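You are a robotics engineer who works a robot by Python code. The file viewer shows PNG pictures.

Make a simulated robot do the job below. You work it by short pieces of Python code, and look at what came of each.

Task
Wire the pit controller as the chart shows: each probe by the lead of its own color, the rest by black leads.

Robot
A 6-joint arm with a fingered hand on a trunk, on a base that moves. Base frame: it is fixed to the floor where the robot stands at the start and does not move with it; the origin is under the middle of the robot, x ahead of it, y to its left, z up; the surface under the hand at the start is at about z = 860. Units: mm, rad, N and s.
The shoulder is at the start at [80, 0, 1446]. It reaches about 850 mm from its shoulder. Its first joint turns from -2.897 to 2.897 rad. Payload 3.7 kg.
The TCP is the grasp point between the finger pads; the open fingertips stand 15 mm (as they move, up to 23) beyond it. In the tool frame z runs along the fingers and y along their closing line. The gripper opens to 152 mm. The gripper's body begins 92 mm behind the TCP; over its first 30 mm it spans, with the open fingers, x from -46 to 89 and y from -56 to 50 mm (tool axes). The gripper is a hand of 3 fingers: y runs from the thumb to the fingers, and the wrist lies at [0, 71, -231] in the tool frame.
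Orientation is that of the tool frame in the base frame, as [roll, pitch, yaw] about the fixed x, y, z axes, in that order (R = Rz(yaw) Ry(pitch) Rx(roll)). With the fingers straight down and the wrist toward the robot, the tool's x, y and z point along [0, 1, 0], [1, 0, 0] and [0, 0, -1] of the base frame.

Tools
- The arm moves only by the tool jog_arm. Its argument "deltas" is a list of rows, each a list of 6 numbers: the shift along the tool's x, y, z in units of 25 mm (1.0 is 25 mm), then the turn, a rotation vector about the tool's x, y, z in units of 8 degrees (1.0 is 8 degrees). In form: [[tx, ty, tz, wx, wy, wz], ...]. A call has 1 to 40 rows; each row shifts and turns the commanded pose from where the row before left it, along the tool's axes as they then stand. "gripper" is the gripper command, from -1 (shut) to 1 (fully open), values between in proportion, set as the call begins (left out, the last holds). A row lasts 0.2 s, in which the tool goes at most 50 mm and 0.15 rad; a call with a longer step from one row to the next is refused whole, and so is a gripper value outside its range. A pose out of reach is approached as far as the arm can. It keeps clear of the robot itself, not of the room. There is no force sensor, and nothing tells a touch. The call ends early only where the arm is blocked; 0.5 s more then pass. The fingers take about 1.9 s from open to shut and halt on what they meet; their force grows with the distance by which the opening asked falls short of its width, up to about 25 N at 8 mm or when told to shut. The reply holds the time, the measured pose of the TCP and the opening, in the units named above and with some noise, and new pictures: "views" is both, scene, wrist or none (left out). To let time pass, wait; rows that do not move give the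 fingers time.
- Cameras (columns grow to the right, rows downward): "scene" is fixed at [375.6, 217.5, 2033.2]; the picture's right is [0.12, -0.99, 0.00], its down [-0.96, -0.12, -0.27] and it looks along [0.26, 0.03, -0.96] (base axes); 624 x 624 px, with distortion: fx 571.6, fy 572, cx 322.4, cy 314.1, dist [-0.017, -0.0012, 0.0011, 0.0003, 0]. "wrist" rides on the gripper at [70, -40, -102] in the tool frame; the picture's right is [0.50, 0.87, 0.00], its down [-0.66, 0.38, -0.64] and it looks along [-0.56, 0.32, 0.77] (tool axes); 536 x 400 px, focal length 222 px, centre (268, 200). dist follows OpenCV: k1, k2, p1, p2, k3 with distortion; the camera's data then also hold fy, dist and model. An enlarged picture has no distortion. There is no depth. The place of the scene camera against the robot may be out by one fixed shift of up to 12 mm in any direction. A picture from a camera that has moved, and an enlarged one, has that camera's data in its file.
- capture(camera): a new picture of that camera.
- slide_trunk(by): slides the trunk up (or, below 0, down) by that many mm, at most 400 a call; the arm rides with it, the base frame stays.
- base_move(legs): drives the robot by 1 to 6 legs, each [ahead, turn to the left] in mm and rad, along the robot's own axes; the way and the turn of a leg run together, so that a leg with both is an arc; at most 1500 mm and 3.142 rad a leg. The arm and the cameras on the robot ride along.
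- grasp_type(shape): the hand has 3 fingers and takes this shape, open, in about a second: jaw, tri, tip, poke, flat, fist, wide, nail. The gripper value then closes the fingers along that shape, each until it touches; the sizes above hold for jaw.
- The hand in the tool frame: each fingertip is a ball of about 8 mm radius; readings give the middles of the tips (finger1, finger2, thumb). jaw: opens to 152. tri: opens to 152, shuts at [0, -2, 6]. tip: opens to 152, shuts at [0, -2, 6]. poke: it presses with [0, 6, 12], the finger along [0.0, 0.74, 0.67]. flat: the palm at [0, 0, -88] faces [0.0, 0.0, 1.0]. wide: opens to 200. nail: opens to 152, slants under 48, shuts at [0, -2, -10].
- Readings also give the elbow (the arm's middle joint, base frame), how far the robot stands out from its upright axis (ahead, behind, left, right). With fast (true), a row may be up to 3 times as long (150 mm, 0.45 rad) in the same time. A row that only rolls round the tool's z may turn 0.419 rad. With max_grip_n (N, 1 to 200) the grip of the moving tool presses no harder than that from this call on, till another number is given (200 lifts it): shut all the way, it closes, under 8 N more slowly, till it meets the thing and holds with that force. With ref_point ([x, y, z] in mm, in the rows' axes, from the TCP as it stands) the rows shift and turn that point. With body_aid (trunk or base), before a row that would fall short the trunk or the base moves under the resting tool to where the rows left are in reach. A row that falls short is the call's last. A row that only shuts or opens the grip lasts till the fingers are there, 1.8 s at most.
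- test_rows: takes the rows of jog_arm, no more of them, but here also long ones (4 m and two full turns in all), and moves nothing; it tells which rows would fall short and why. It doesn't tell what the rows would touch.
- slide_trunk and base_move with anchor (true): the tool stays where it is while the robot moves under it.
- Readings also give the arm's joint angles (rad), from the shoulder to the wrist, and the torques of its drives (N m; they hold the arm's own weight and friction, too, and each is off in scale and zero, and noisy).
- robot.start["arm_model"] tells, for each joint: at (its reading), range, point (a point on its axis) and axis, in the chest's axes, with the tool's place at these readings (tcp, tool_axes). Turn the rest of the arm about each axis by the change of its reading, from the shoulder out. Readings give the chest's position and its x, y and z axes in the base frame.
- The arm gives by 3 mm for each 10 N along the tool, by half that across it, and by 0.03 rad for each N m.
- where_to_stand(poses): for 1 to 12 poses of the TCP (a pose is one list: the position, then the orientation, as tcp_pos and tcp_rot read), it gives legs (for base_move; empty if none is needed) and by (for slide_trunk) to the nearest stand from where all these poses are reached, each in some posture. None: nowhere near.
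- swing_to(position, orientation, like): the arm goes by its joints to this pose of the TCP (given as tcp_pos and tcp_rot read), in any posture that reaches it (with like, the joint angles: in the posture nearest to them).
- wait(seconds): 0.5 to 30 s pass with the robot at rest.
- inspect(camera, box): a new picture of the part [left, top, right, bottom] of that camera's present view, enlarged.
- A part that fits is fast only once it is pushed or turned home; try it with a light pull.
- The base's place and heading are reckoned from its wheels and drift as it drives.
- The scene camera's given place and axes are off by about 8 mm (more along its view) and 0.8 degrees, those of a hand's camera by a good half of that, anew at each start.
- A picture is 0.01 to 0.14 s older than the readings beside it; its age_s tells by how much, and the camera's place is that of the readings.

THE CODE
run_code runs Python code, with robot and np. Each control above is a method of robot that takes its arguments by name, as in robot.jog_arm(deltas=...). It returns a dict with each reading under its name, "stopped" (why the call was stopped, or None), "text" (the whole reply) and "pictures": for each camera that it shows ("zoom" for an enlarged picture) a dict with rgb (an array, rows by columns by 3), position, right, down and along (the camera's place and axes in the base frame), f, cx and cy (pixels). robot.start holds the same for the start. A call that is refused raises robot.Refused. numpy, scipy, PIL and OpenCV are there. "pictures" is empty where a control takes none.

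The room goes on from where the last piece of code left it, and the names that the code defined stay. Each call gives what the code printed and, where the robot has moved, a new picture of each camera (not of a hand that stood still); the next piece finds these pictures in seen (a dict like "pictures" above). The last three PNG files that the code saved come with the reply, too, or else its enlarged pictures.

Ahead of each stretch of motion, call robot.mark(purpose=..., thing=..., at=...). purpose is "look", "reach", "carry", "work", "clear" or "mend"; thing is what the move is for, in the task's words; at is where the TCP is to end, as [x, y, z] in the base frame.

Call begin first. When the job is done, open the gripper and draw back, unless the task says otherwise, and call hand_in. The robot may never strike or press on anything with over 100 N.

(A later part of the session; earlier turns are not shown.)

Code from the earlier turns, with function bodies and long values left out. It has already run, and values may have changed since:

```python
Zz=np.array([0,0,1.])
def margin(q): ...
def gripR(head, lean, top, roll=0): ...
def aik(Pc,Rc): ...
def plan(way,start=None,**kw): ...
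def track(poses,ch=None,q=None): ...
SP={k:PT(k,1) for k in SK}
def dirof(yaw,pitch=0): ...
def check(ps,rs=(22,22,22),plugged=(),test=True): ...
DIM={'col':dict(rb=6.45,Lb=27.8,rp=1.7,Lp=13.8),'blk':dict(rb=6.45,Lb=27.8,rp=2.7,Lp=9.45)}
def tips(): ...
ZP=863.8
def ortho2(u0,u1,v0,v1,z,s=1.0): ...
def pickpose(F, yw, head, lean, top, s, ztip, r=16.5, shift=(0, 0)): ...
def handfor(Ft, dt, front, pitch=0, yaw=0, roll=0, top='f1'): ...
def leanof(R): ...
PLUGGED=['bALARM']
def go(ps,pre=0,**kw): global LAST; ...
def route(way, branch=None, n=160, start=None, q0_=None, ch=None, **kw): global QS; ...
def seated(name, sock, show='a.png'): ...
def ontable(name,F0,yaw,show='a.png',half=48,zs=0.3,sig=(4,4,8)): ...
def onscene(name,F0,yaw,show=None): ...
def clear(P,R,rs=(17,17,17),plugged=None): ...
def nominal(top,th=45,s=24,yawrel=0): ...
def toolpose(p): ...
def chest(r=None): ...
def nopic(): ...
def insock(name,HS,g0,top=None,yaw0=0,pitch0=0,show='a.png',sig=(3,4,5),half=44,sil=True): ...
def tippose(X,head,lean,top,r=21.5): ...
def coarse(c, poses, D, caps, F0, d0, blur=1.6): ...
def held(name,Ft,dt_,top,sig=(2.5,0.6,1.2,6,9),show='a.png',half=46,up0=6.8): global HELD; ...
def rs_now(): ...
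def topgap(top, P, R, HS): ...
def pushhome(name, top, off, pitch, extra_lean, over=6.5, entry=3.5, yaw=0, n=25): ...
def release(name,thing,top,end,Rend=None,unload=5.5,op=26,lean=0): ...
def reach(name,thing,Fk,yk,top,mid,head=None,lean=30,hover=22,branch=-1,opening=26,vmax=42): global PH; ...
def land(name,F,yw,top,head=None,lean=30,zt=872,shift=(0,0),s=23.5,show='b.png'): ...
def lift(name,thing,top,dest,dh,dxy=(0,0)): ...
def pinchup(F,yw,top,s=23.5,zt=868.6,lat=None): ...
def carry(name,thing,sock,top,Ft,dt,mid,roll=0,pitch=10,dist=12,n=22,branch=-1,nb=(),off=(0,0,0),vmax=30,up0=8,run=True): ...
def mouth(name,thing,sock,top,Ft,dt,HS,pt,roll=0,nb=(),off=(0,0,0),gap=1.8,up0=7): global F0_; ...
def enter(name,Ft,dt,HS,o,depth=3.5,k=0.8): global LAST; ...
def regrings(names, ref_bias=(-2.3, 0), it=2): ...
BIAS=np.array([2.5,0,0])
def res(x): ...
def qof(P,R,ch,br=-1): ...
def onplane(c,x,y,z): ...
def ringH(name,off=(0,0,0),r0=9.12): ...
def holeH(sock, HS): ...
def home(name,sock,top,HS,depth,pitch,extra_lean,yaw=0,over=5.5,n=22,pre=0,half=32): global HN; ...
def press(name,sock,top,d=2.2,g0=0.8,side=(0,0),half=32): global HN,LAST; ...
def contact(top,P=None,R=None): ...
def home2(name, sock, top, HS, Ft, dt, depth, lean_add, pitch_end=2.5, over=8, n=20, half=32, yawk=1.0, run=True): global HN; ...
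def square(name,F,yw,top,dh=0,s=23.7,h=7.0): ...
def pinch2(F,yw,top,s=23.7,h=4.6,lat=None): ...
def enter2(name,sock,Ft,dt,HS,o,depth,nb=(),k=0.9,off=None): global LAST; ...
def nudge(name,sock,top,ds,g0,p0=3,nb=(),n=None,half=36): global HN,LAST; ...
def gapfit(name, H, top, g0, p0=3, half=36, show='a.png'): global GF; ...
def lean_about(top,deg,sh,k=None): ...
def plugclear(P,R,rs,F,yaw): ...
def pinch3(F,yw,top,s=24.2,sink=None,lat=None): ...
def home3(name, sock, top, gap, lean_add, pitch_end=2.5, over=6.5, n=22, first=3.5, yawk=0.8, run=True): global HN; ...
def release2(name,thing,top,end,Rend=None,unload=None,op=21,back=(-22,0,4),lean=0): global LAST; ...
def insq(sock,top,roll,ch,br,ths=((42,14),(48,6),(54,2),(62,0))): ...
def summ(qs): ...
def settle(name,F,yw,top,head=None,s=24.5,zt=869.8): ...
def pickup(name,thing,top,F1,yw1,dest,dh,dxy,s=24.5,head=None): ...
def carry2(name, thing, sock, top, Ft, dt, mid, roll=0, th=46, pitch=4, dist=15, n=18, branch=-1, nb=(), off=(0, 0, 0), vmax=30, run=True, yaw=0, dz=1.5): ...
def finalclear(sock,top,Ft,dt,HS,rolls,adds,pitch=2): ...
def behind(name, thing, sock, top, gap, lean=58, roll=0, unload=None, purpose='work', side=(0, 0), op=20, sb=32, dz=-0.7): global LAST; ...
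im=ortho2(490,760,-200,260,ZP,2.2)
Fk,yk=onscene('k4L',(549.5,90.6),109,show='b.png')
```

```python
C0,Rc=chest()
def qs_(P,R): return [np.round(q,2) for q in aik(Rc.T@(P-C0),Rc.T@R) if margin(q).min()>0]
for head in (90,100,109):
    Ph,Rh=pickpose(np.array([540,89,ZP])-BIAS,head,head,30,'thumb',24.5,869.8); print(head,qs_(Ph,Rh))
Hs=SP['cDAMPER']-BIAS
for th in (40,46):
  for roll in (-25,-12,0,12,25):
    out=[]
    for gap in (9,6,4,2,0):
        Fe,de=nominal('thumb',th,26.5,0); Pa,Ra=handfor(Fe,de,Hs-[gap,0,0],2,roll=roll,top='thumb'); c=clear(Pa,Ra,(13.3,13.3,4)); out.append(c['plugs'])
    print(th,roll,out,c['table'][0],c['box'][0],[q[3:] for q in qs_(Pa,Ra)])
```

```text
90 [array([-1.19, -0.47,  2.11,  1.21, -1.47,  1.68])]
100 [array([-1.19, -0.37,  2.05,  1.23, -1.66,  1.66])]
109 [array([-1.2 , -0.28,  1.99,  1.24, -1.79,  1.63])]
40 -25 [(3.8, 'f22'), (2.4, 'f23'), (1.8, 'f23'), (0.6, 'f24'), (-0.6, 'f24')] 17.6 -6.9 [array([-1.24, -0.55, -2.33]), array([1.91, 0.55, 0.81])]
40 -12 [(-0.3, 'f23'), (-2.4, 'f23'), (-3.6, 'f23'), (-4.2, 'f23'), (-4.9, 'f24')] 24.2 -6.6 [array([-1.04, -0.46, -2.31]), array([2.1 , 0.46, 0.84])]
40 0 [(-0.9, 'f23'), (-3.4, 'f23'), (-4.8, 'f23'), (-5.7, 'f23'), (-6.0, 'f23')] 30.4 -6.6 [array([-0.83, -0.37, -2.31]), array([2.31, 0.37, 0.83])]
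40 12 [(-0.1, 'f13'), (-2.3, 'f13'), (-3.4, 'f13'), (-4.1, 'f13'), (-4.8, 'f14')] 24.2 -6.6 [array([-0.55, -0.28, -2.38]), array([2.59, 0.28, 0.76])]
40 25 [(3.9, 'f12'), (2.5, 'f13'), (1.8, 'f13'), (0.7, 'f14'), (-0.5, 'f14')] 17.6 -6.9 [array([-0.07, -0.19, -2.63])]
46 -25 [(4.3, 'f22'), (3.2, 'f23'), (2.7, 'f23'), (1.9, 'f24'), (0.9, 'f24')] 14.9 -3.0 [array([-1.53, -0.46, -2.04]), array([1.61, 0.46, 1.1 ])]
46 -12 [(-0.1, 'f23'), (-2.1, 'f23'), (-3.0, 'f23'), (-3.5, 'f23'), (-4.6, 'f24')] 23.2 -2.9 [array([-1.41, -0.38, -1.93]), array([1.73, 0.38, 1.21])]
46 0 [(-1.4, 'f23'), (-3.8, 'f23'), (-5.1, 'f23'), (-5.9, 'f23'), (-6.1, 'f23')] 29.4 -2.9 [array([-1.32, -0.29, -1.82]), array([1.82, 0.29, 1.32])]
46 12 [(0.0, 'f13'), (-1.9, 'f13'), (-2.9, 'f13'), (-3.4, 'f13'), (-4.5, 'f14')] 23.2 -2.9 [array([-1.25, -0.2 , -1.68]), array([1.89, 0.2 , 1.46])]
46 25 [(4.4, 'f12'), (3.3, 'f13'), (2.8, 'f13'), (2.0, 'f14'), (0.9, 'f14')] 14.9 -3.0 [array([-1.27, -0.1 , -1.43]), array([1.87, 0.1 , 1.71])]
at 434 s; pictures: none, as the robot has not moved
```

```python
for dzt in (-40,0,40,80):
  for u in (535,):
    for head in (90,100,110,116,122):
        Ph,Rh=pickpose(np.array([u,86,ZP])-BIAS,head,head,30,'thumb',24.5,869.8); s=aik(Rc.T@(Ph-C0-[0,0,dzt]),Rc.T@Rh); s=[q for q in s if q[4]<0]
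        print(dzt,u,head,[(np.round(q,2),round(margin(q).min(),2)) for q in s])
```

```text
-40 535 90 [(array([-1.18, -0.48,  2.27,  1.21, -1.54,  1.81]), np.float64(0.3))]
-40 535 100 [(array([-1.17, -0.38,  2.21,  1.25, -1.72,  1.79]), np.float64(0.29))]
-40 535 110 [(array([-1.2 , -0.28,  2.14,  1.28, -1.86,  1.78]), np.float64(0.14))]
-40 535 116 [(array([-1.22, -0.22,  2.09,  1.3 , -1.94,  1.77]), np.float64(0.07))]
-40 535 122 [(array([-1.25, -0.16,  2.04,  1.32, -2.01,  1.75]), np.float64(-0.01))]
0 535 90 [(array([-1.18, -0.48,  2.12,  1.21, -1.48,  1.67]), np.float64(0.45))]
0 535 100 [(array([-1.17, -0.38,  2.06,  1.23, -1.67,  1.65]), np.float64(0.34))]
0 535 110 [(array([-1.2 , -0.29,  1.99,  1.24, -1.82,  1.62]), np.float64(0.19))]
0 535 116 [(array([-1.22, -0.23,  1.95,  1.25, -1.9 ,  1.61]), np.float64(0.11))]
0 535 122 [(array([-1.25, -0.18,  1.9 ,  1.25, -1.97,  1.59]), np.float64(0.04))]
40 535 90 [(array([-1.18, -0.47,  1.95,  1.23, -1.43,  1.53]), np.float64(0.57))]
40 535 100 [(array([-1.17, -0.37,  1.9 ,  1.22, -1.62,  1.51]), np.float64(0.39))]
40 535 110 [(array([-1.2 , -0.28,  1.83,  1.21, -1.77,  1.48]), np.float64(0.24))]
40 535 116 [(array([-1.22, -0.22,  1.79,  1.21, -1.85,  1.46]), np.float64(0.16))]
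40 535 122 [(array([-1.25, -0.17,  1.74,  1.2 , -1.92,  1.44]), np.float64(0.09))]
80 535 90 [(array([-1.18, -0.43,  1.78,  1.25, -1.39,  1.39]), np.float64(0.62))]
80 535 100 [(array([-1.17, -0.34,  1.72,  1.22, -1.57,  1.37]), np.float64(0.44))]
80 535 110 [(array([-1.2 , -0.25,  1.66,  1.19, -1.71,  1.34]), np.float64(0.3))]
80 535 116 [(array([-1.22, -0.2 ,  1.61,  1.17, -1.79,  1.31]), np.float64(0.22))]
80 535 122 [(array([-1.25, -0.14,  1.56,  1.15, -1.86,  1.29]), np.float64(0.15))]
at 434 s; pictures: none, as the robot has not moved
```

```python
if reach('k4L','black DAMPER lead plug for the controller',Fk,yk,'thumb',[(720,30,975)],hover=20):
    F,yw=ontable('k4L',Fk-BIAS,yk); print(F,yw)
```

```text
[(835, 2, 947, 50), (816, 6, 955, 56), (770, 17, 970, 62), (721, 30, 975, 59), (675, 42, 970, 50), (623, 57, 951, 39), (563, 75, 911, 30)]
at pick {'table': (2.4, 'f13'), 'box': (260.7, 'wrist'), 'probe': (292.0, 'wrist'), 'chart': (336.1, 'wrist'), 'plugs': (240.1, 'cam')} 
rows 20 clear {'table': (22.6, 'f13'), 'box': (66.4, 'thumb1'), 'probe': (159.6, 'cam'), 'chart': (139.5, 'thumb3'), 'plugs': (59.4, 'f10')} margin [1.38 0.81 0.44 0.83 0.13 1.19] max dq 0.24 nan 0 elbow min z 1027 qend [-1.21 -0.25  2.04  1.26 -1.82  1.72]
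every row is in reach
t 438.5 P [548.3   77.19 886.53] open 26.2 r [21.8, 21.3, 21.8] tz [-10.5, -9.8, -9.4] F [ 1.2 -0.5 -0.9] stopped None
  err [-1.83 -1.55 -1.49] mrad [-3.28 -0.1   7.68] q [-1.2  -0.25  2.04  1.26 -1.83  1.71]
k4L sil [544.72  90.72 112.28 863.06] [251] [143] edge [545.22  91.   110.04 862.89] 46 45
[545.22  91.   862.89] 110.0417881400313
at 438 s; pictures: scene, wrist, a.png
```

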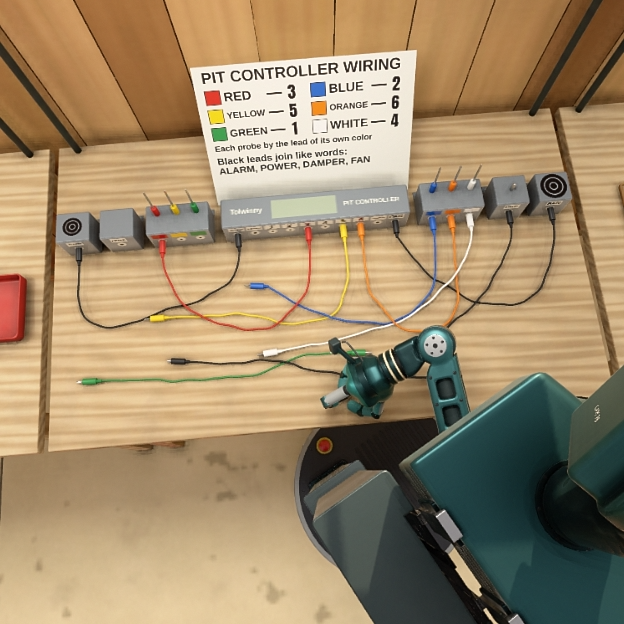

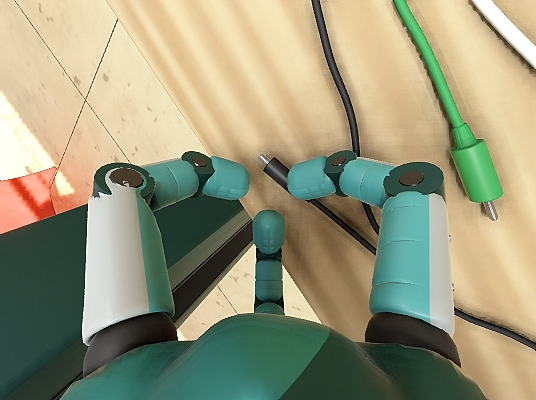

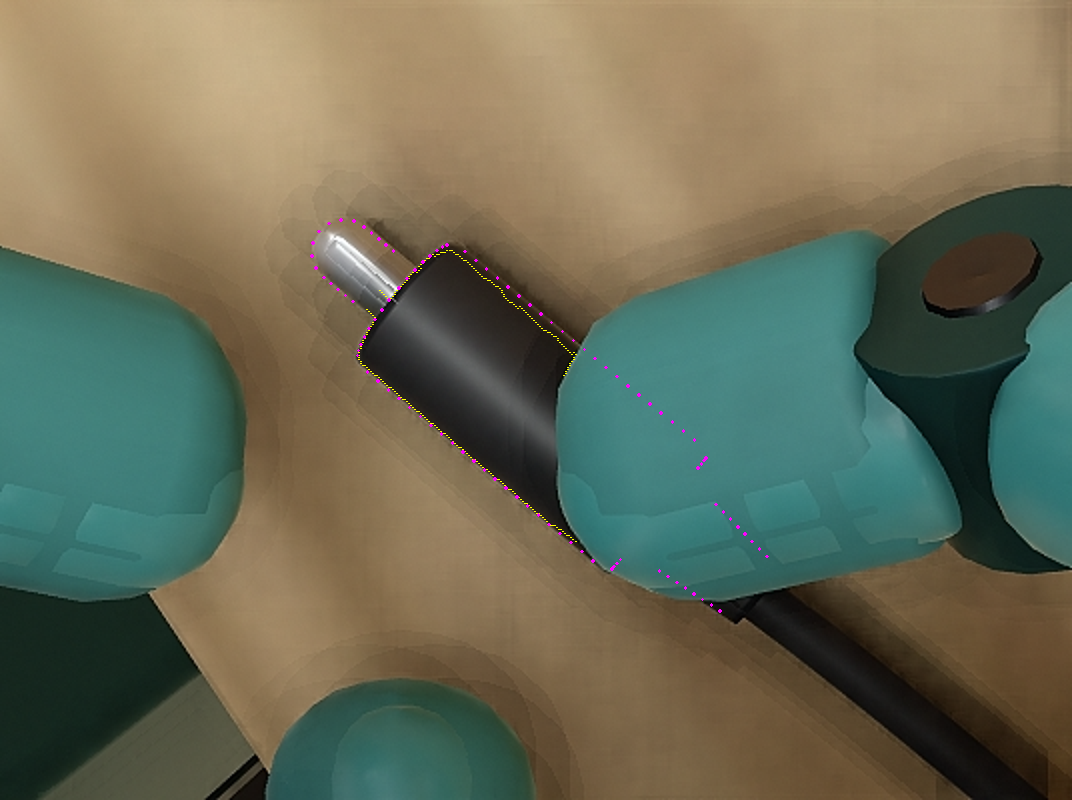

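```python
def slide(name,F,yw,top,lat,s=20,z=873.5,head=None,turn=0):
    d=dirof(yw); l=np.cross(Zz,d); X=F-s*d; X[2]=z; head=yw if head is None else head
    P1,R1=tippose(X,head,30,top); P2,R2=tippose(X+lat*l,head+turn,30,top)
    ps=plan([(P1+[0,0,6],R1),(P1+0.12*lat*l,R1),(P1+0.5*lat*l,R1),(P2,R2)],vmax=8,wmax=0.08,v0=4,v1=3,acc=4)
    if not check(ps,(21.5,)*3): return None
    go(ps); F1,yw1=ontable(name,F+(lat-np.sign(lat)*6)*l,yw,sig=(5,5,10),show='b.png')
    T=tips(); d=dirof(yw1); print('tips',[np.round([(t-F1)@d,(t-F1)@np.cross(Zz,d),t[2]],1).tolist() for t in T]); return F1,yw1
F1,yw1=slide('k4L',F,yw,'thumb',22,s=21,z=873)
```

```text
rows 6 clear {'table': (4.3, 'f13'), 'box': (264.4, 'wrist'), 'probe': (294.1, 'wrist'), 'chart': (337.2, 'wrist'), 'plugs': (244.4, 'wrist')} margin [1.62 0.84 0.53 1.6  0.18 1.29] max dq 0.03 nan 0 elbow min z 1029 qend [-1.22 -0.31  2.02  1.24 -1.8   1.63]
every row is in reach
t 440.0 P [528.48  77.85 868.74] open 26.2 r [21.8, 21.3, 21.8] tz [-10.5, -9.8, -9.4] F [ 0.3 -1.   0.8] stopped None
  err [ 1.6   0.76 -1.15] mrad [ 7.13 -0.08 -8.91] q [-1.21 -0.32  2.02  1.25 -1.79  1.63]
k4L sil [528.42  82.4  118.97 863.24] [202] [161] edge [528.42  82.34 119.63 863.18] 48 47
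tips [[-22.0, -13.6, 872.1], [-14.2, 23.0, 872.0], [10.0, 0.1, 887.9]]
at 440 s; pictures: scene, wrist, b.png
```

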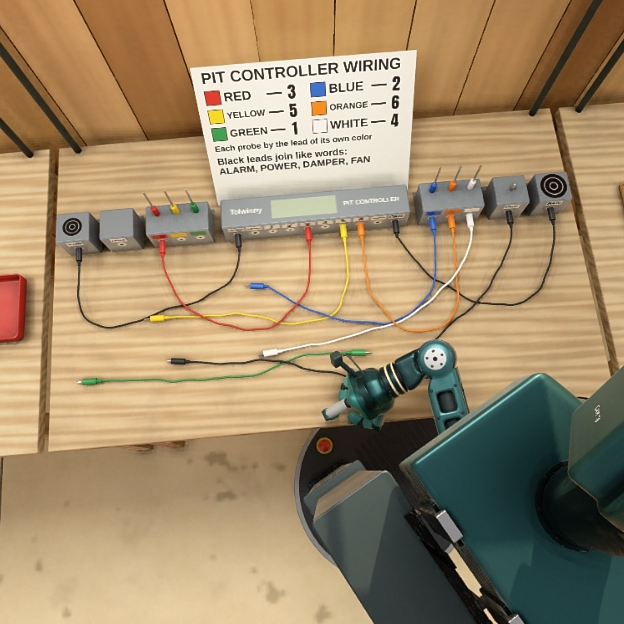

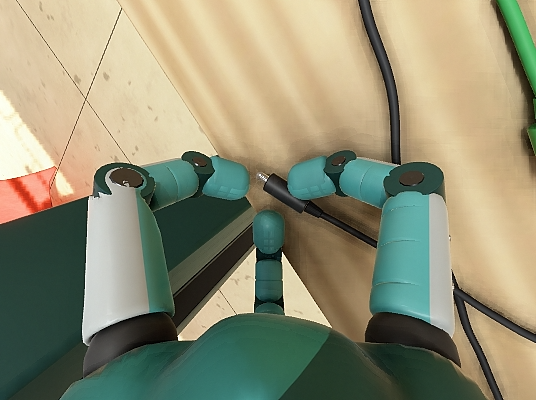

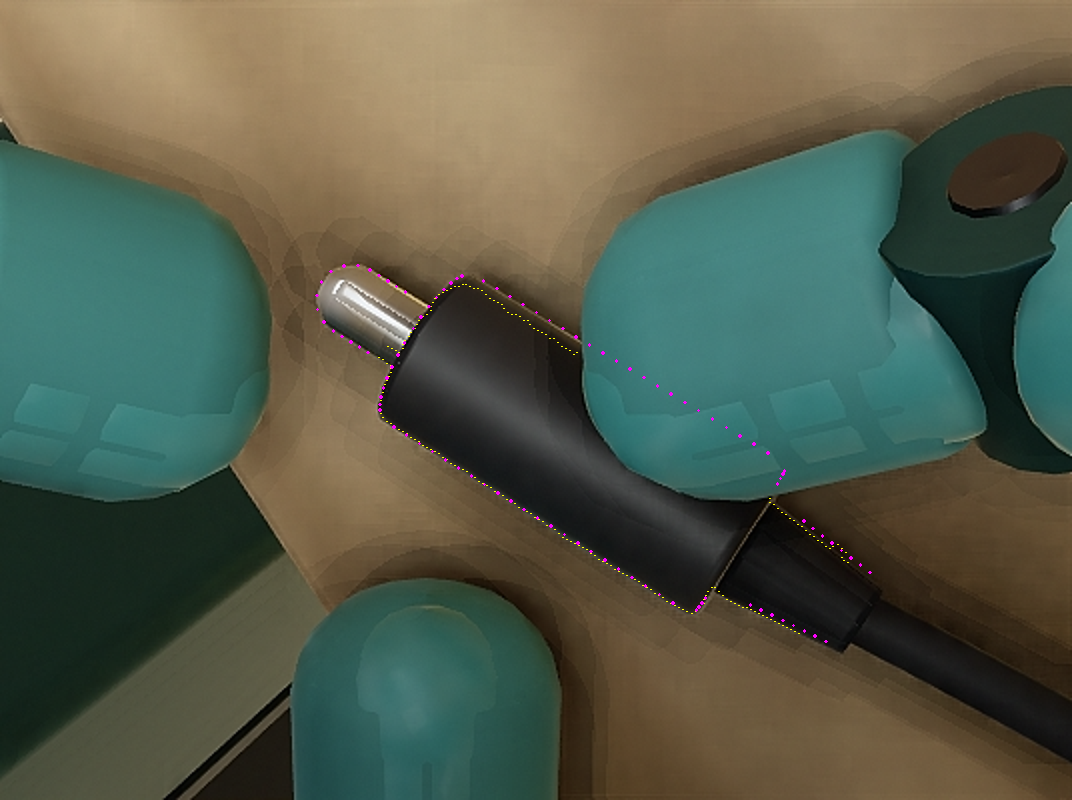

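```python
F1,yw1=settle('k4L',F1,yw1,'thumb',head=118.5,s=25,zt=869.4)
```

```text
rows 3 clear {'table': (1.0, 'f13'), 'box': (250.6, 'wrist'), 'probe': (282.8, 'wrist'), 'chart': (326.0, 'wrist'), 'plugs': (230.6, 'wrist')} margin [1.65 0.84 0.55 1.61 0.07 1.37] max dq 0.06 nan 0 elbow min z 1028 qend [-1.22 -0.22  1.93  1.25 -1.94  1.59]
every row is in reach
t 440.9 P [535.23  70.14 866.7 ] open 26.2 r [21.8, 21.3, 21.8] tz [-10.5, -9.8, -9.4] F [0.5 0.3 0. ] stopped None
  err [ 0.2  -1.06  0.29] mrad [ 0.39 -1.41  2.51] q [-1.22 -0.22  1.94  1.25 -1.94  1.59]
k4L sil [528.42  80.96 122.04 863.81] [240] [108] edge [529.36  81.22 120.07 863.44] 53 52
tips [[-28.0, -17.8, 870.2], [-25.8, 19.5, 870.1], [1.7, 0.5, 885.7]]
at 441 s; pictures: scene, wrist, b.png
```

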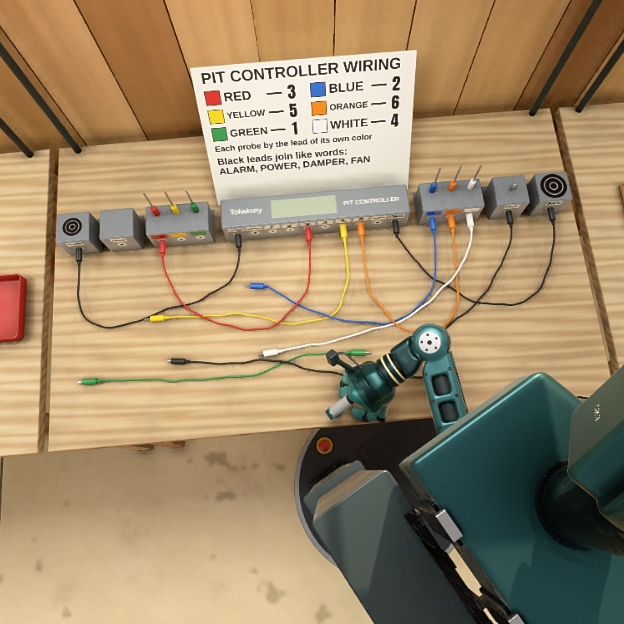

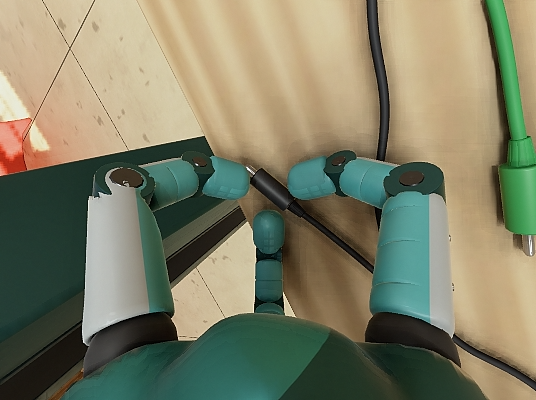

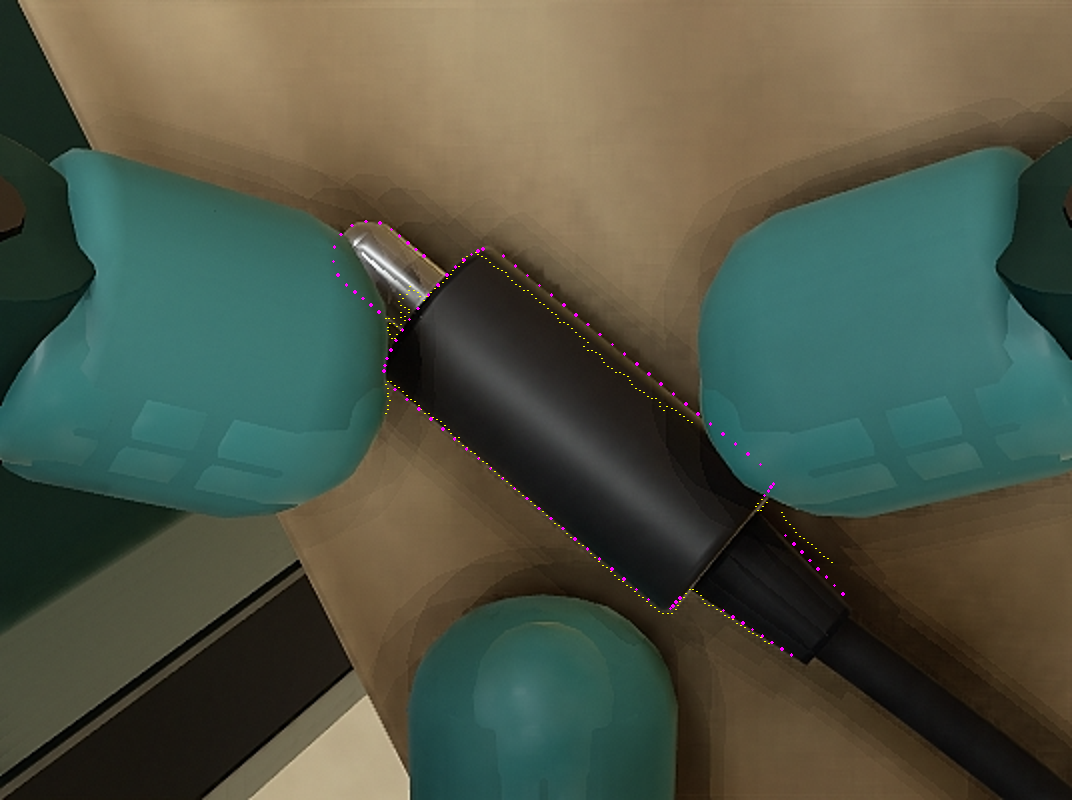

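```python
TH='black DAMPER lead plug for the controller'
r=pickup('k4L',TH,'thumb',F1,yw1,SP['cDAMPER']-[40,0,0],-6,(12,-6),s=25.2)
if r is not None: Ft,dt=r
```

```text
shift [ 1.17 -0.36 -0.  ] sink 3.3
t 442.1 P [536.05  70.21 864.46] open 14.0 r [14.5, 13.3, 12.7] tz [-10.2, -10.5, -12.3] F [ 0.9 -0.6  4.3] stopped None
tip z [870.03 870.24 881.46] top r 12.7
rows 4 clear {'table': (0.7, 'f13'), 'box': (248.8, 'wrist'), 'probe': (279.6, 'wrist'), 'chart': (322.9, 'wrist'), 'plugs': (228.7, 'wrist')} margin [1.65 0.93 0.53 1.54 0.04 1.29] max dq 0.04 nan 0 elbow min z 1028 qend [-1.13 -0.22  2.04  1.32 -1.95  1.71]
every row is in reach
t 443.5 P [547.64  66.54 895.77] open 12.9 r [14.5, 13.3, 12.2] tz [-11.1, -10.5, -10.5] F [-0.4  0.   0.6] stopped None
  err [-0.41  2.33 -1.69] mrad [-1.27 -0.53  2.4 ] q [-1.15 -0.23  2.04  1.31 -1.94  1.71]
k4L coarse [1.98 0.7  0.98 1.01 1.46] 65 edge [1.92 0.85 1.   0.44 1.51] inl 52 [52] | s 25.2 yaw 113.3 pitch -2.9 th_rel 34.5 yaw_rel 0.4
at 444 s; pictures: scene, wrist, a.png
```

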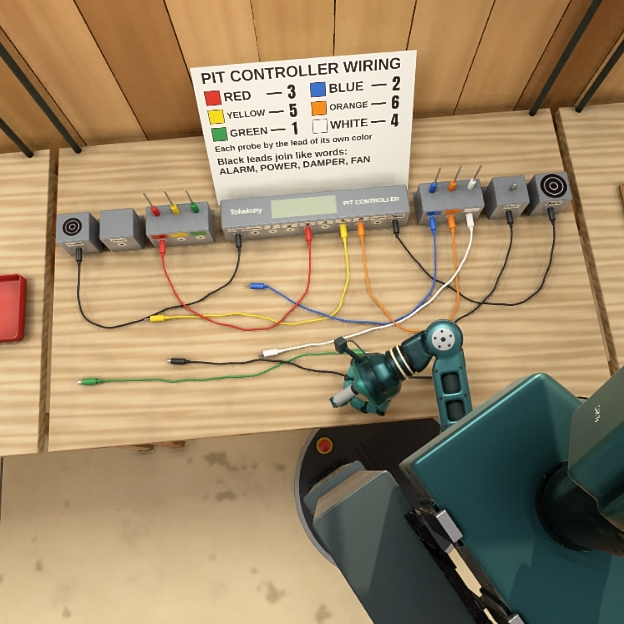

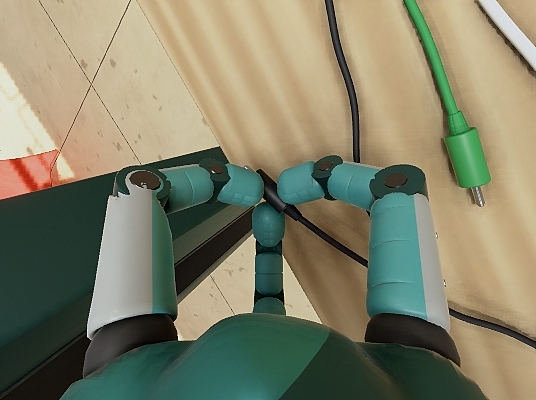

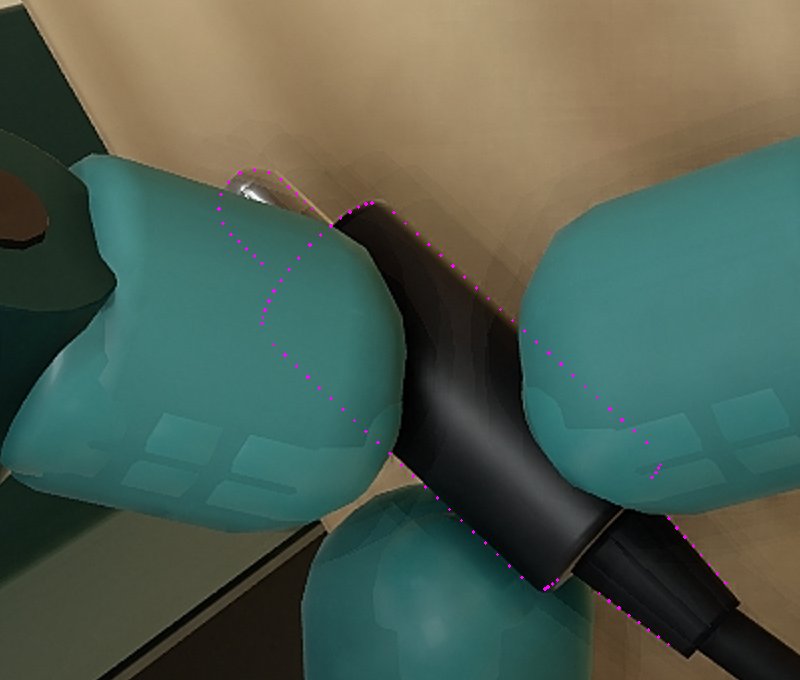

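```python
r=carry2('k4L',TH,'cDAMPER','thumb',Ft,dt,[((640,30,935),None),((770,-15,935),None)],roll=-25,branch=1,nb=(),off=(0,3.5,1.3),run=False)
```

```text
pre [871.53 -34.93 898.93] 54.7
[(548, 67, 896, 32), (553, 64, 899, 34), (565, 59, 907, 38), (587, 50, 919, 42), (637, 31, 935, 48), (708, 4, 935, 54), (789, -20, 931, 57), (853, -32, 903, 55)]
rows 23 clear {'table': (12.4, 'f27'), 'box': (18.2, 'thumb3'), 'probe': (123.6, 'f13'), 'chart': (108.3, 'thumb3'), 'plugs': (13.7, 'f21')} margin [1.19 0.45 0.31 1.33 0.07 1.3 ] max dq 0.25 nan 0 elbow min z 1026 qend [-1.54 -0.03  1.57  1.5   0.51  1.21]
would fall short: row 7, 8, 9, 17, 18, 19, 20 (row 7: the arm would meet the robot's body; short by 5.0 mm and 0.087 rad; another posture of the arm reaches the last pose; with body_aid the robot looks for a place from which the rows are in reach)
at 444 s; pictures: scene, wrist
```

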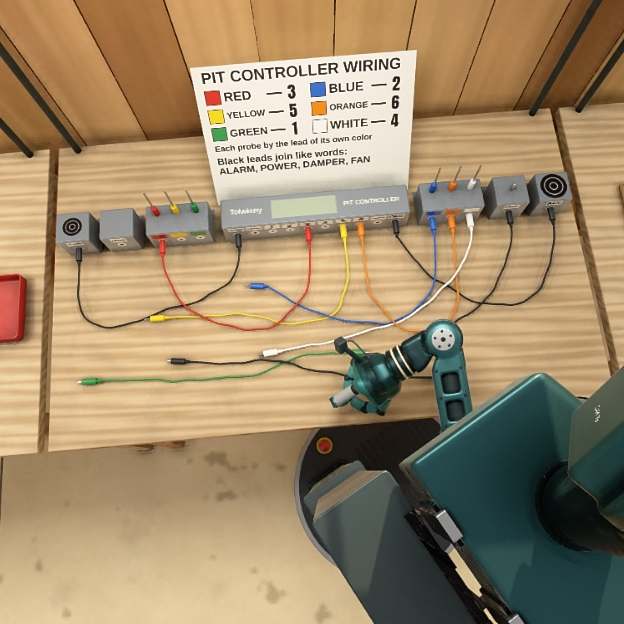

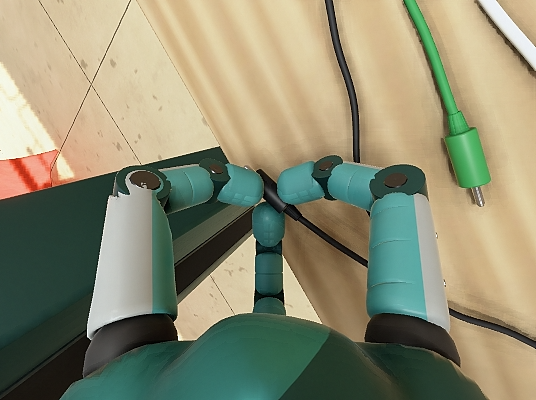

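```python
Lp=DIM['blk']['Lp']; Fe,de=nominal('thumb',46,27,0); Pa,Ra=handfor(Fe,de,SP['cDAMPER']-BIAS+[0,0,1.5]-(Lp+15)*dirof(0,4),4,0,roll=-25,top='thumb')
def tryway(way,br,pr=True,**kw):
    kw={**dict(vmax=30,wmax=0.12,v0=6,v1=4,acc=6),**kw}
    ps=route(way,branch=br,**kw); Q=track(ps)
    if pr:
        for p,q in zip(ps[::2],Q[::2]): print(np.round(p[0]),leanof(p[1]),np.round(q,2))
    return ps,check(ps,rs_now())
way=[(np.array([690,50,935.]),gripR(85,36,'thumb',-3)),((790,0,935),None),(Pa+[-20,3,4],Ra),(Pa,Ra)]
ps,ok=tryway(way,{0:-1,2:1,3:1})
```

```text
[548.  67. 896.] 31.6 [-1.14 -0.23  2.03  1.31 -1.94  1.7 ]
[570.  65. 903.] 31.4 [-1.12 -0.2   2.04  1.31 -1.91  1.73]
[615.  61. 918.] 31.8 [-1.06 -0.14  2.03  1.32 -1.84  1.79]
[672.  54. 933.] 34.5 [-1.   -0.08  2.    1.33 -1.71  1.84]
[709.  44. 935.] 38.9 [-0.95 -0.1   1.98  1.35 -1.51  1.84]
[731.  36. 935.] 43.4 [-0.94 -0.19  2.    1.37 -1.27  1.78]
[748.  26. 935.] 47.5 [-0.99 -0.28  2.02  1.39 -0.97  1.7 ]
[767.  14. 935.] 50.9 [-1.12 -0.34  2.01  1.43 -0.59  1.58]
[788.   1. 935.] 53.9 [-1.33 -0.35  1.98  1.47 -0.16  1.43]
[809. -12. 928.] 55.5 [-1.52 -0.27  1.88  1.51  0.25  1.29]
[836. -27. 910.] 55.2 [-1.6  -0.14  1.71  1.53  0.52  1.18]
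[865. -34. 900.] 54.7 [-1.55 -0.05  1.6   1.51  0.52  1.2 ]
rows 23 clear {'table': (12.4, 'f27'), 'box': (18.2, 'thumb3'), 'probe': (123.6, 'f13'), 'chart': (108.3, 'thumb3'), 'plugs': (13.7, 'f21')} margin [1.26 0.8  0.53 1.33 0.07 1.15] max dq 0.22 nan 0 elbow min z 1026 qend [-1.54 -0.03  1.57  1.5   0.51  1.21]
every row is in reach
at 444 s; pictures: scene, wrist
```

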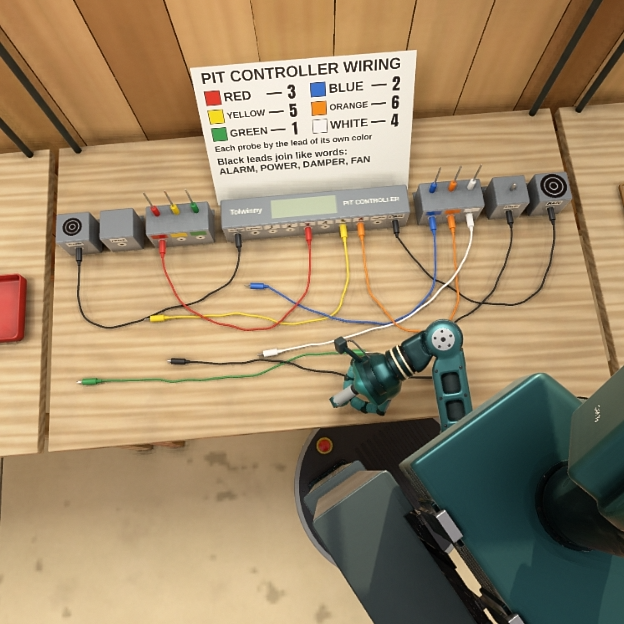

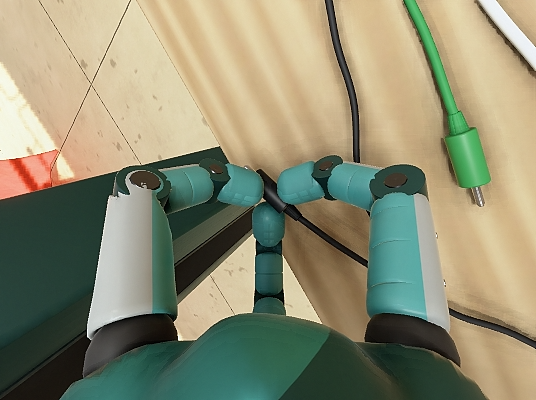

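```python
r=carry2('k4L',TH,'cDAMPER','thumb',Ft,dt,[(np.array([690,50,935.]),gripR(85,36,'thumb',-3)),((790,0,935),None)],roll=-25,branch=1,nb=(),off=(0,3.5,1.3))
if r is not None: Ft,dt,HS=r
```

```text
pre [871.53 -34.93 898.93] 54.7
[(548, 67, 896, 32), (590, 63, 909, 31), (672, 54, 933, 34), (721, 40, 935, 41), (748, 26, 935, 48), (777, 8, 935, 52), (809, -12, 928, 56), (852, -32, 903, 55)]
rows 23 clear {'table': (12.4, 'f27'), 'box': (18.2, 'thumb3'), 'probe': (123.6, 'f13'), 'chart': (108.3, 'thumb3'), 'plugs': (13.7, 'f21')} margin [1.26 0.8  0.53 1.33 0.07 1.15] max dq 0.22 nan 0 elbow min z 1026 qend [-1.54 -0.03  1.57  1.5   0.51  1.21]
every row is in reach
t 448.6 P [869.98 -37.3  899.48] open 8.1 r [13.8, 13.3, 5.5] tz [-8.6, -8.8, -16.4] F [ 2.8 -0.4 -1.8] stopped None
  err [-1.55 -2.37  0.55] mrad [-4.32  3.12 -3.17] q [-1.53 -0.04  1.58  1.51  0.5   1.2 ]
k4L coarse [  1.94   0.27   1.81  -0.22 -15.21] 65 edge [  2.05   0.81   1.1   -0.81 -14.36] inl 53 [55] | s 26.9 yaw -1.7 pitch 1.4 th_rel 48.9 yaw_rel -0.4
r [13.8 13.3  5.5]
rings [('cDAMPER', 120)] off [-1.04  2.3   0.75  0.  ] sd [0.46 0.22 0.55 8.  ] radii [9.12]
tip-hole [-16.52  -4.55  -1.46]
top gap at flush by pitch [(0, 53.2, 1.1), (6, 58.9, 4.7), (12, 64.6, 8.1), (18, 70.3, 11.3)]
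at 449 s; pictures: scene, wrist, a.png
```

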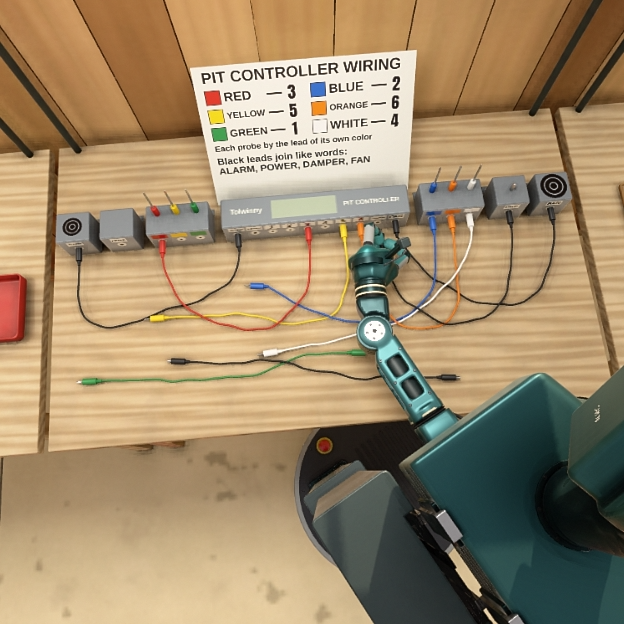

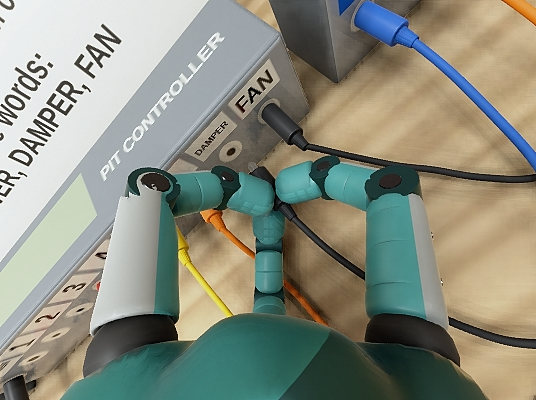

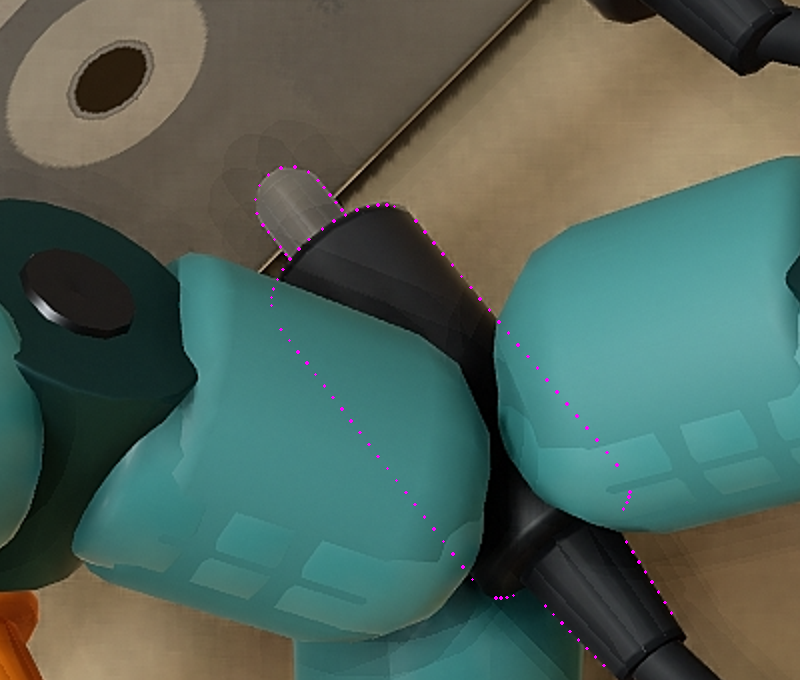

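```python
C0,Rc=chest(); finalclear('cDAMPER','thumb',Ft,dt,HS,(-20,-25,-29),(0,3))
r=mouth('k4L',TH,'cDAMPER','thumb',Ft,dt,HS,3,roll=-26,nb=(),off=HS-SP['cDAMPER'],up0=5.6,gap=2.6)
if r is not None: Ft,dt,HS,o=r; print(rs_now())
```

```text
-20 0 lean 53.6 top 2.3 table (17.5, 'f27') plugs (-0.8, 'f13') q [1.48 0.4  1.32]
-20 3 lean 56.3 top 4.4 table (15.0, 'f27') plugs (-1.9, 'f13') q [1.25 0.4  1.54]
-25 0 lean 55.1 top 2.3 table (13.3, 'f27') plugs (1.8, 'f13') q [1.45 0.43 1.26]
-25 3 lean 57.7 top 4.3 table (10.9, 'f27') plugs (0.7, 'f13') q [1.24 0.42 1.47]
-29 0 lean 56.6 top 2.3 table (9.9, 'f27') plugs (4.0, 'f13') q [1.43 0.46 1.21]
-29 3 lean 59.0 top 4.3 table (7.6, 'f27') plugs (2.8, 'f13') q [1.23 0.44 1.41]
rows 4 clear {'table': (11.1, 'f27'), 'box': (11.2, 'thumb3'), 'probe': (114.9, 'f13'), 'chart': (101.4, 'thumb3'), 'plugs': (5.5, 'f22')} margin [1.33 1.11 0.98 1.35 0.45 1.7 ] max dq 0.06 nan 0 elbow min z 1026 qend [-1.51 -0.01  1.53  1.39  0.46  1.3 ]
every row is in reach
t 449.7 P [884.34 -32.59 899.3 ] open 6.7 r [13.8, 13.3, 5.7] tz [-8.6, -8.8, -16.3] F [ 0.4  0.9 -1.4] stopped None
  err [ 0.54  0.87 -0.78] mrad [ 3.2  -0.4   0.86] q [-1.51 -0.01  1.53  1.39  0.46  1.31]
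k4L coarse [-0.33  0.16  1.17  1.14  5.29] 63 edge [-0.06  0.64  0.69  0.25  6.06] inl 54 [54] | s 26.3 yaw 2.9 pitch 8.4 th_rel 42.8 yaw_rel -0.1
rings [('cDAMPER', 108)] off [0.12 2.52 0.11 0.  ] sd [0.45 0.22 0.61 8.  ] radii [9.12]
tip-hole [-3.64  2.1   2.68] across the view 2.74 top gap now 15.4
(13.778907385791706, 13.345894683899488, 5.7)
at 450 s; pictures: scene, wrist, a.png
```

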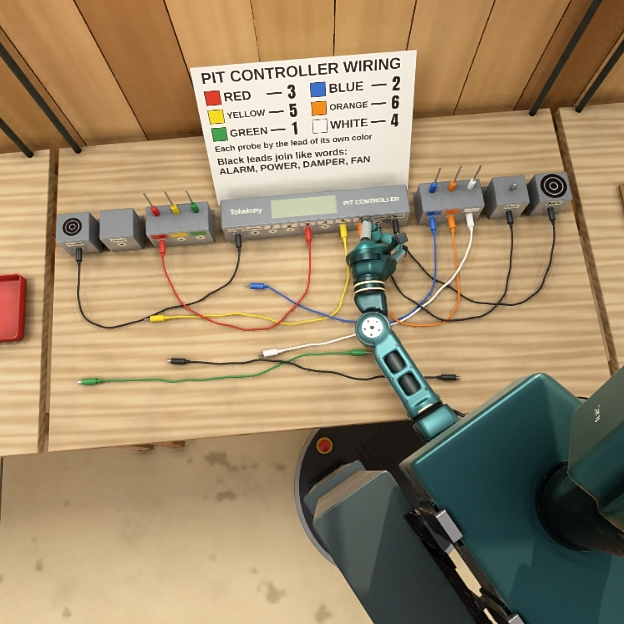

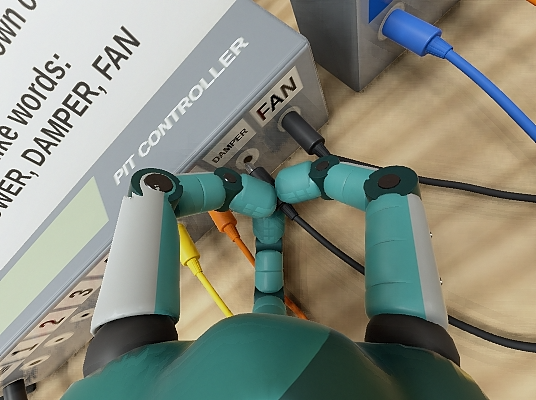

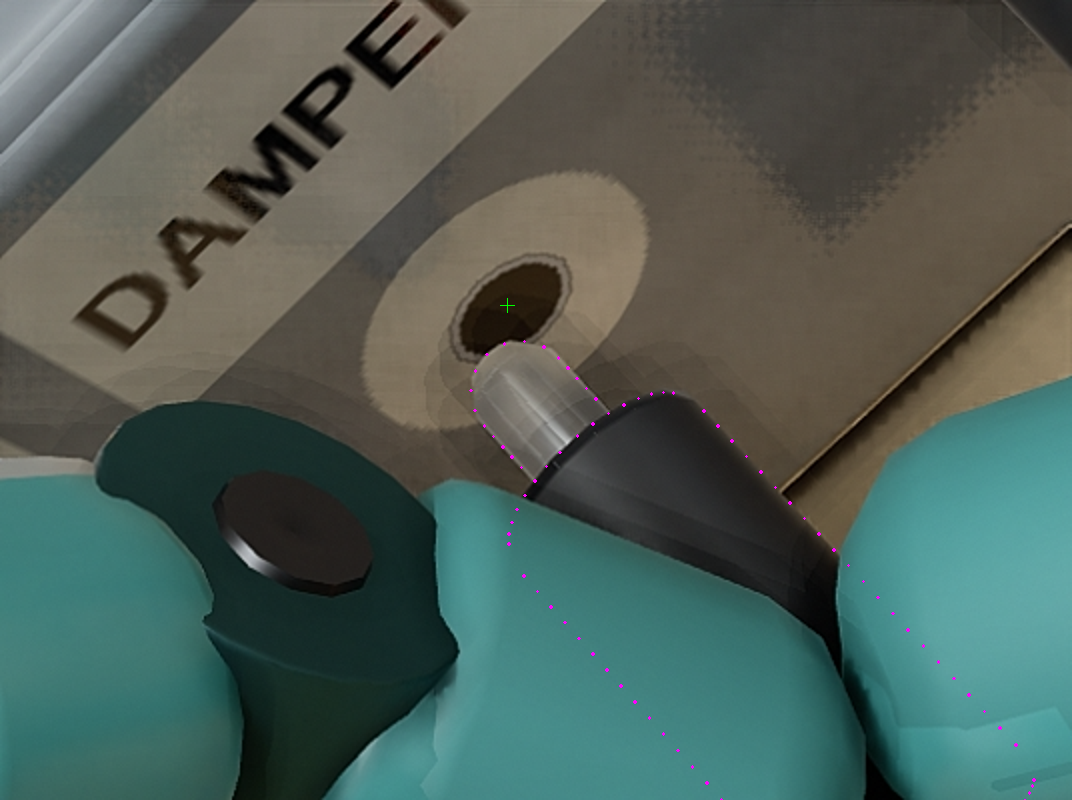

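```python
HS,o=enter2('k4L','cDAMPER',Ft,dt,HS,o,3.8,nb=(),k=0.95); HN=HS
x=gapfit('k4L',HN,'thumb',9.45-o[0],7,show='b.png')
```

```text
rings [('cDAMPER', 90)] off [-0.55  2.88  0.49  0.  ] sd [0.51 0.23 0.71 8.  ] radii [9.12]
dF [-6.08 -2.14  0.59] tip-hole [1.38 0.4  0.89] r [13.8 13.3  5.7]
k4L gap 7.8 yaw 2.3 pitch 7.7 48 [48] tips [[-26.4, -9.7, 10.4], [-26.7, 11.5, 0.2], [-22.9, 6.9, 17.8]] top gap 10.4 lean 56.4
at 451 s; pictures: scene, wrist, a.png, b.png
```

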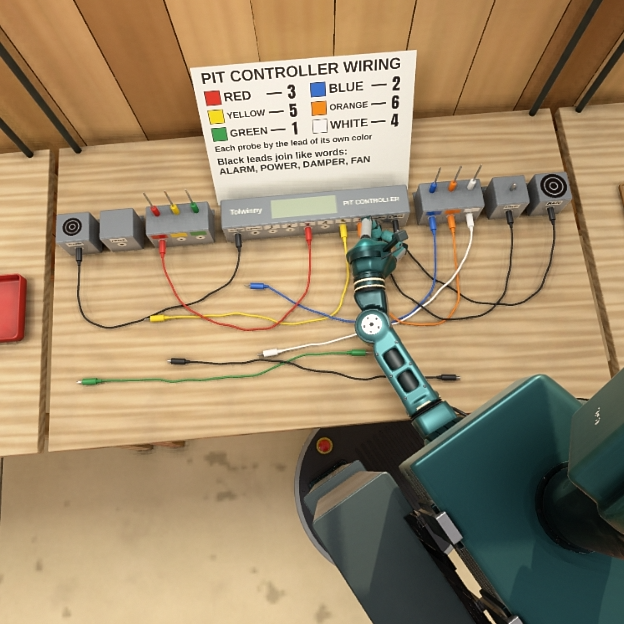

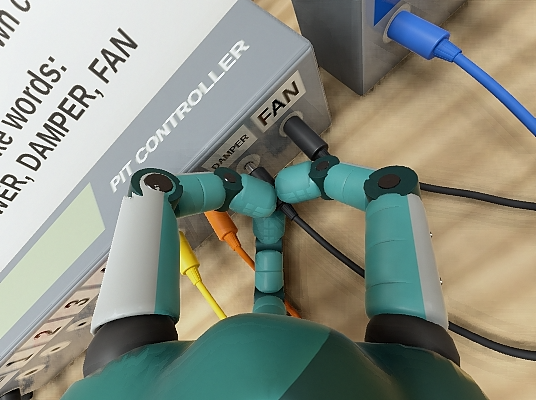

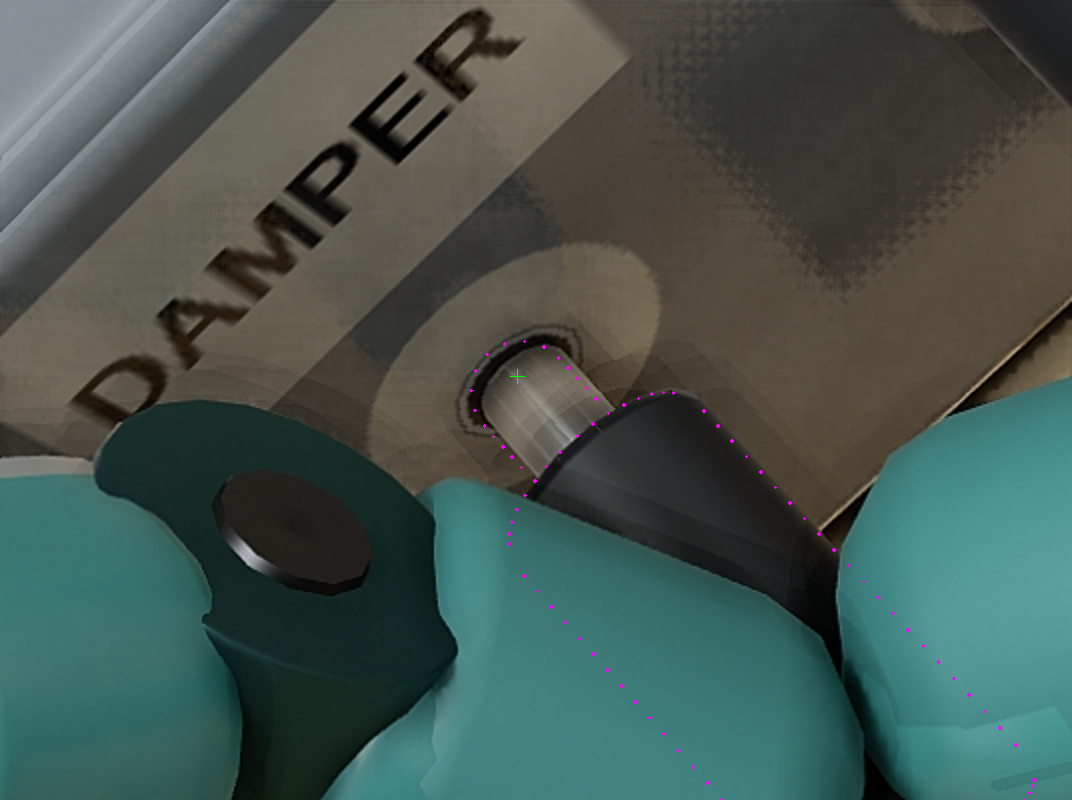

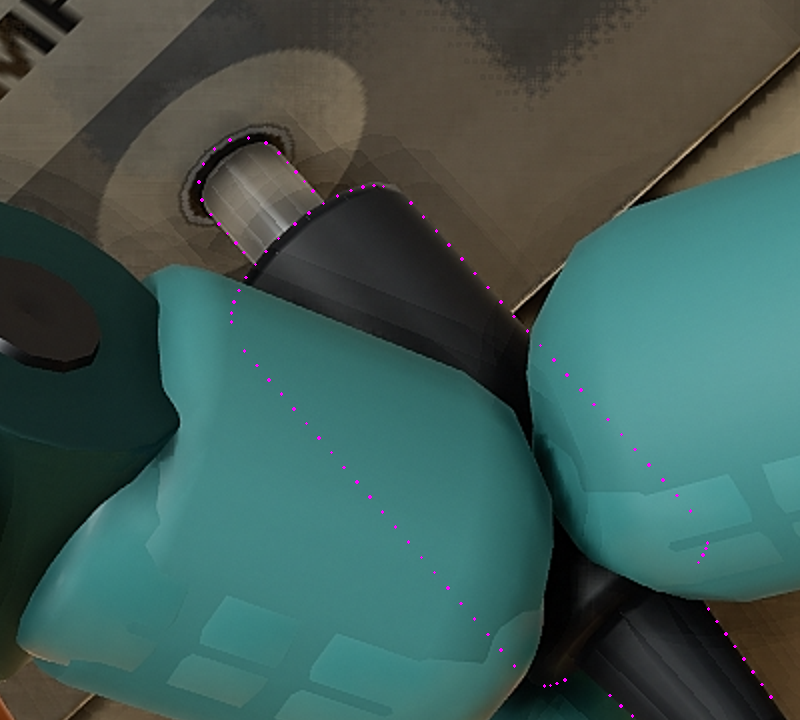

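```python
x=home3('k4L','cDAMPER','thumb',x[0],0,pitch_end=0.5,over=4,first=2.2,yawk=0.5)
```

```text
lean 56.4 top gap at flush 2.6 clear at flush {'table': (11.9, 'f27'), 'box': (0.4, 'thumb3'), 'probe': (105.2, 'f13'), 'chart': (90.6, 'thumb3'), 'plugs': (1.9, 'f13')}
rows 5 clear {'table': (9.3, 'f27'), 'box': (-5.5, 'thumb3'), 'probe': (103.3, 'f13'), 'chart': (84.6, 'thumb3'), 'plugs': (-0.4, 'f22')} margin [1.36 1.16 1.07 1.48 0.51 1.66] max dq 0.01 nan 0 elbow min z 1028 qend [-1.49  0.04  1.47  1.36  0.43  1.33]
every row is in reach
t 452.1 P [896.39 -34.61 898.57] open 5.7 r [13.8, 13.9, 0.9] tz [-8.6, -9.1, -19.2] F [-14.9  -1.4  -4.6] stopped None
  err [-4.07 -1.15 -2.41] mrad [-2.05  9.04 -2.41] q [-1.49  0.03  1.48  1.38  0.44  1.31]
dF [-15.33  -2.33  -3.13]
ring inl 67 r 9.16 moved [ 0.57 -0.91 -0.7 ]
k4L gap 4.5 yaw -0.9 pitch 11.2 41 [45] tips [[-21.1, -10.9, 12.2], [-24.1, 9.9, 2.0], [-23.6, 4.5, 18.7]] top gap 6.9 lean 55.9
at 452 s; pictures: scene, wrist, a.png
```

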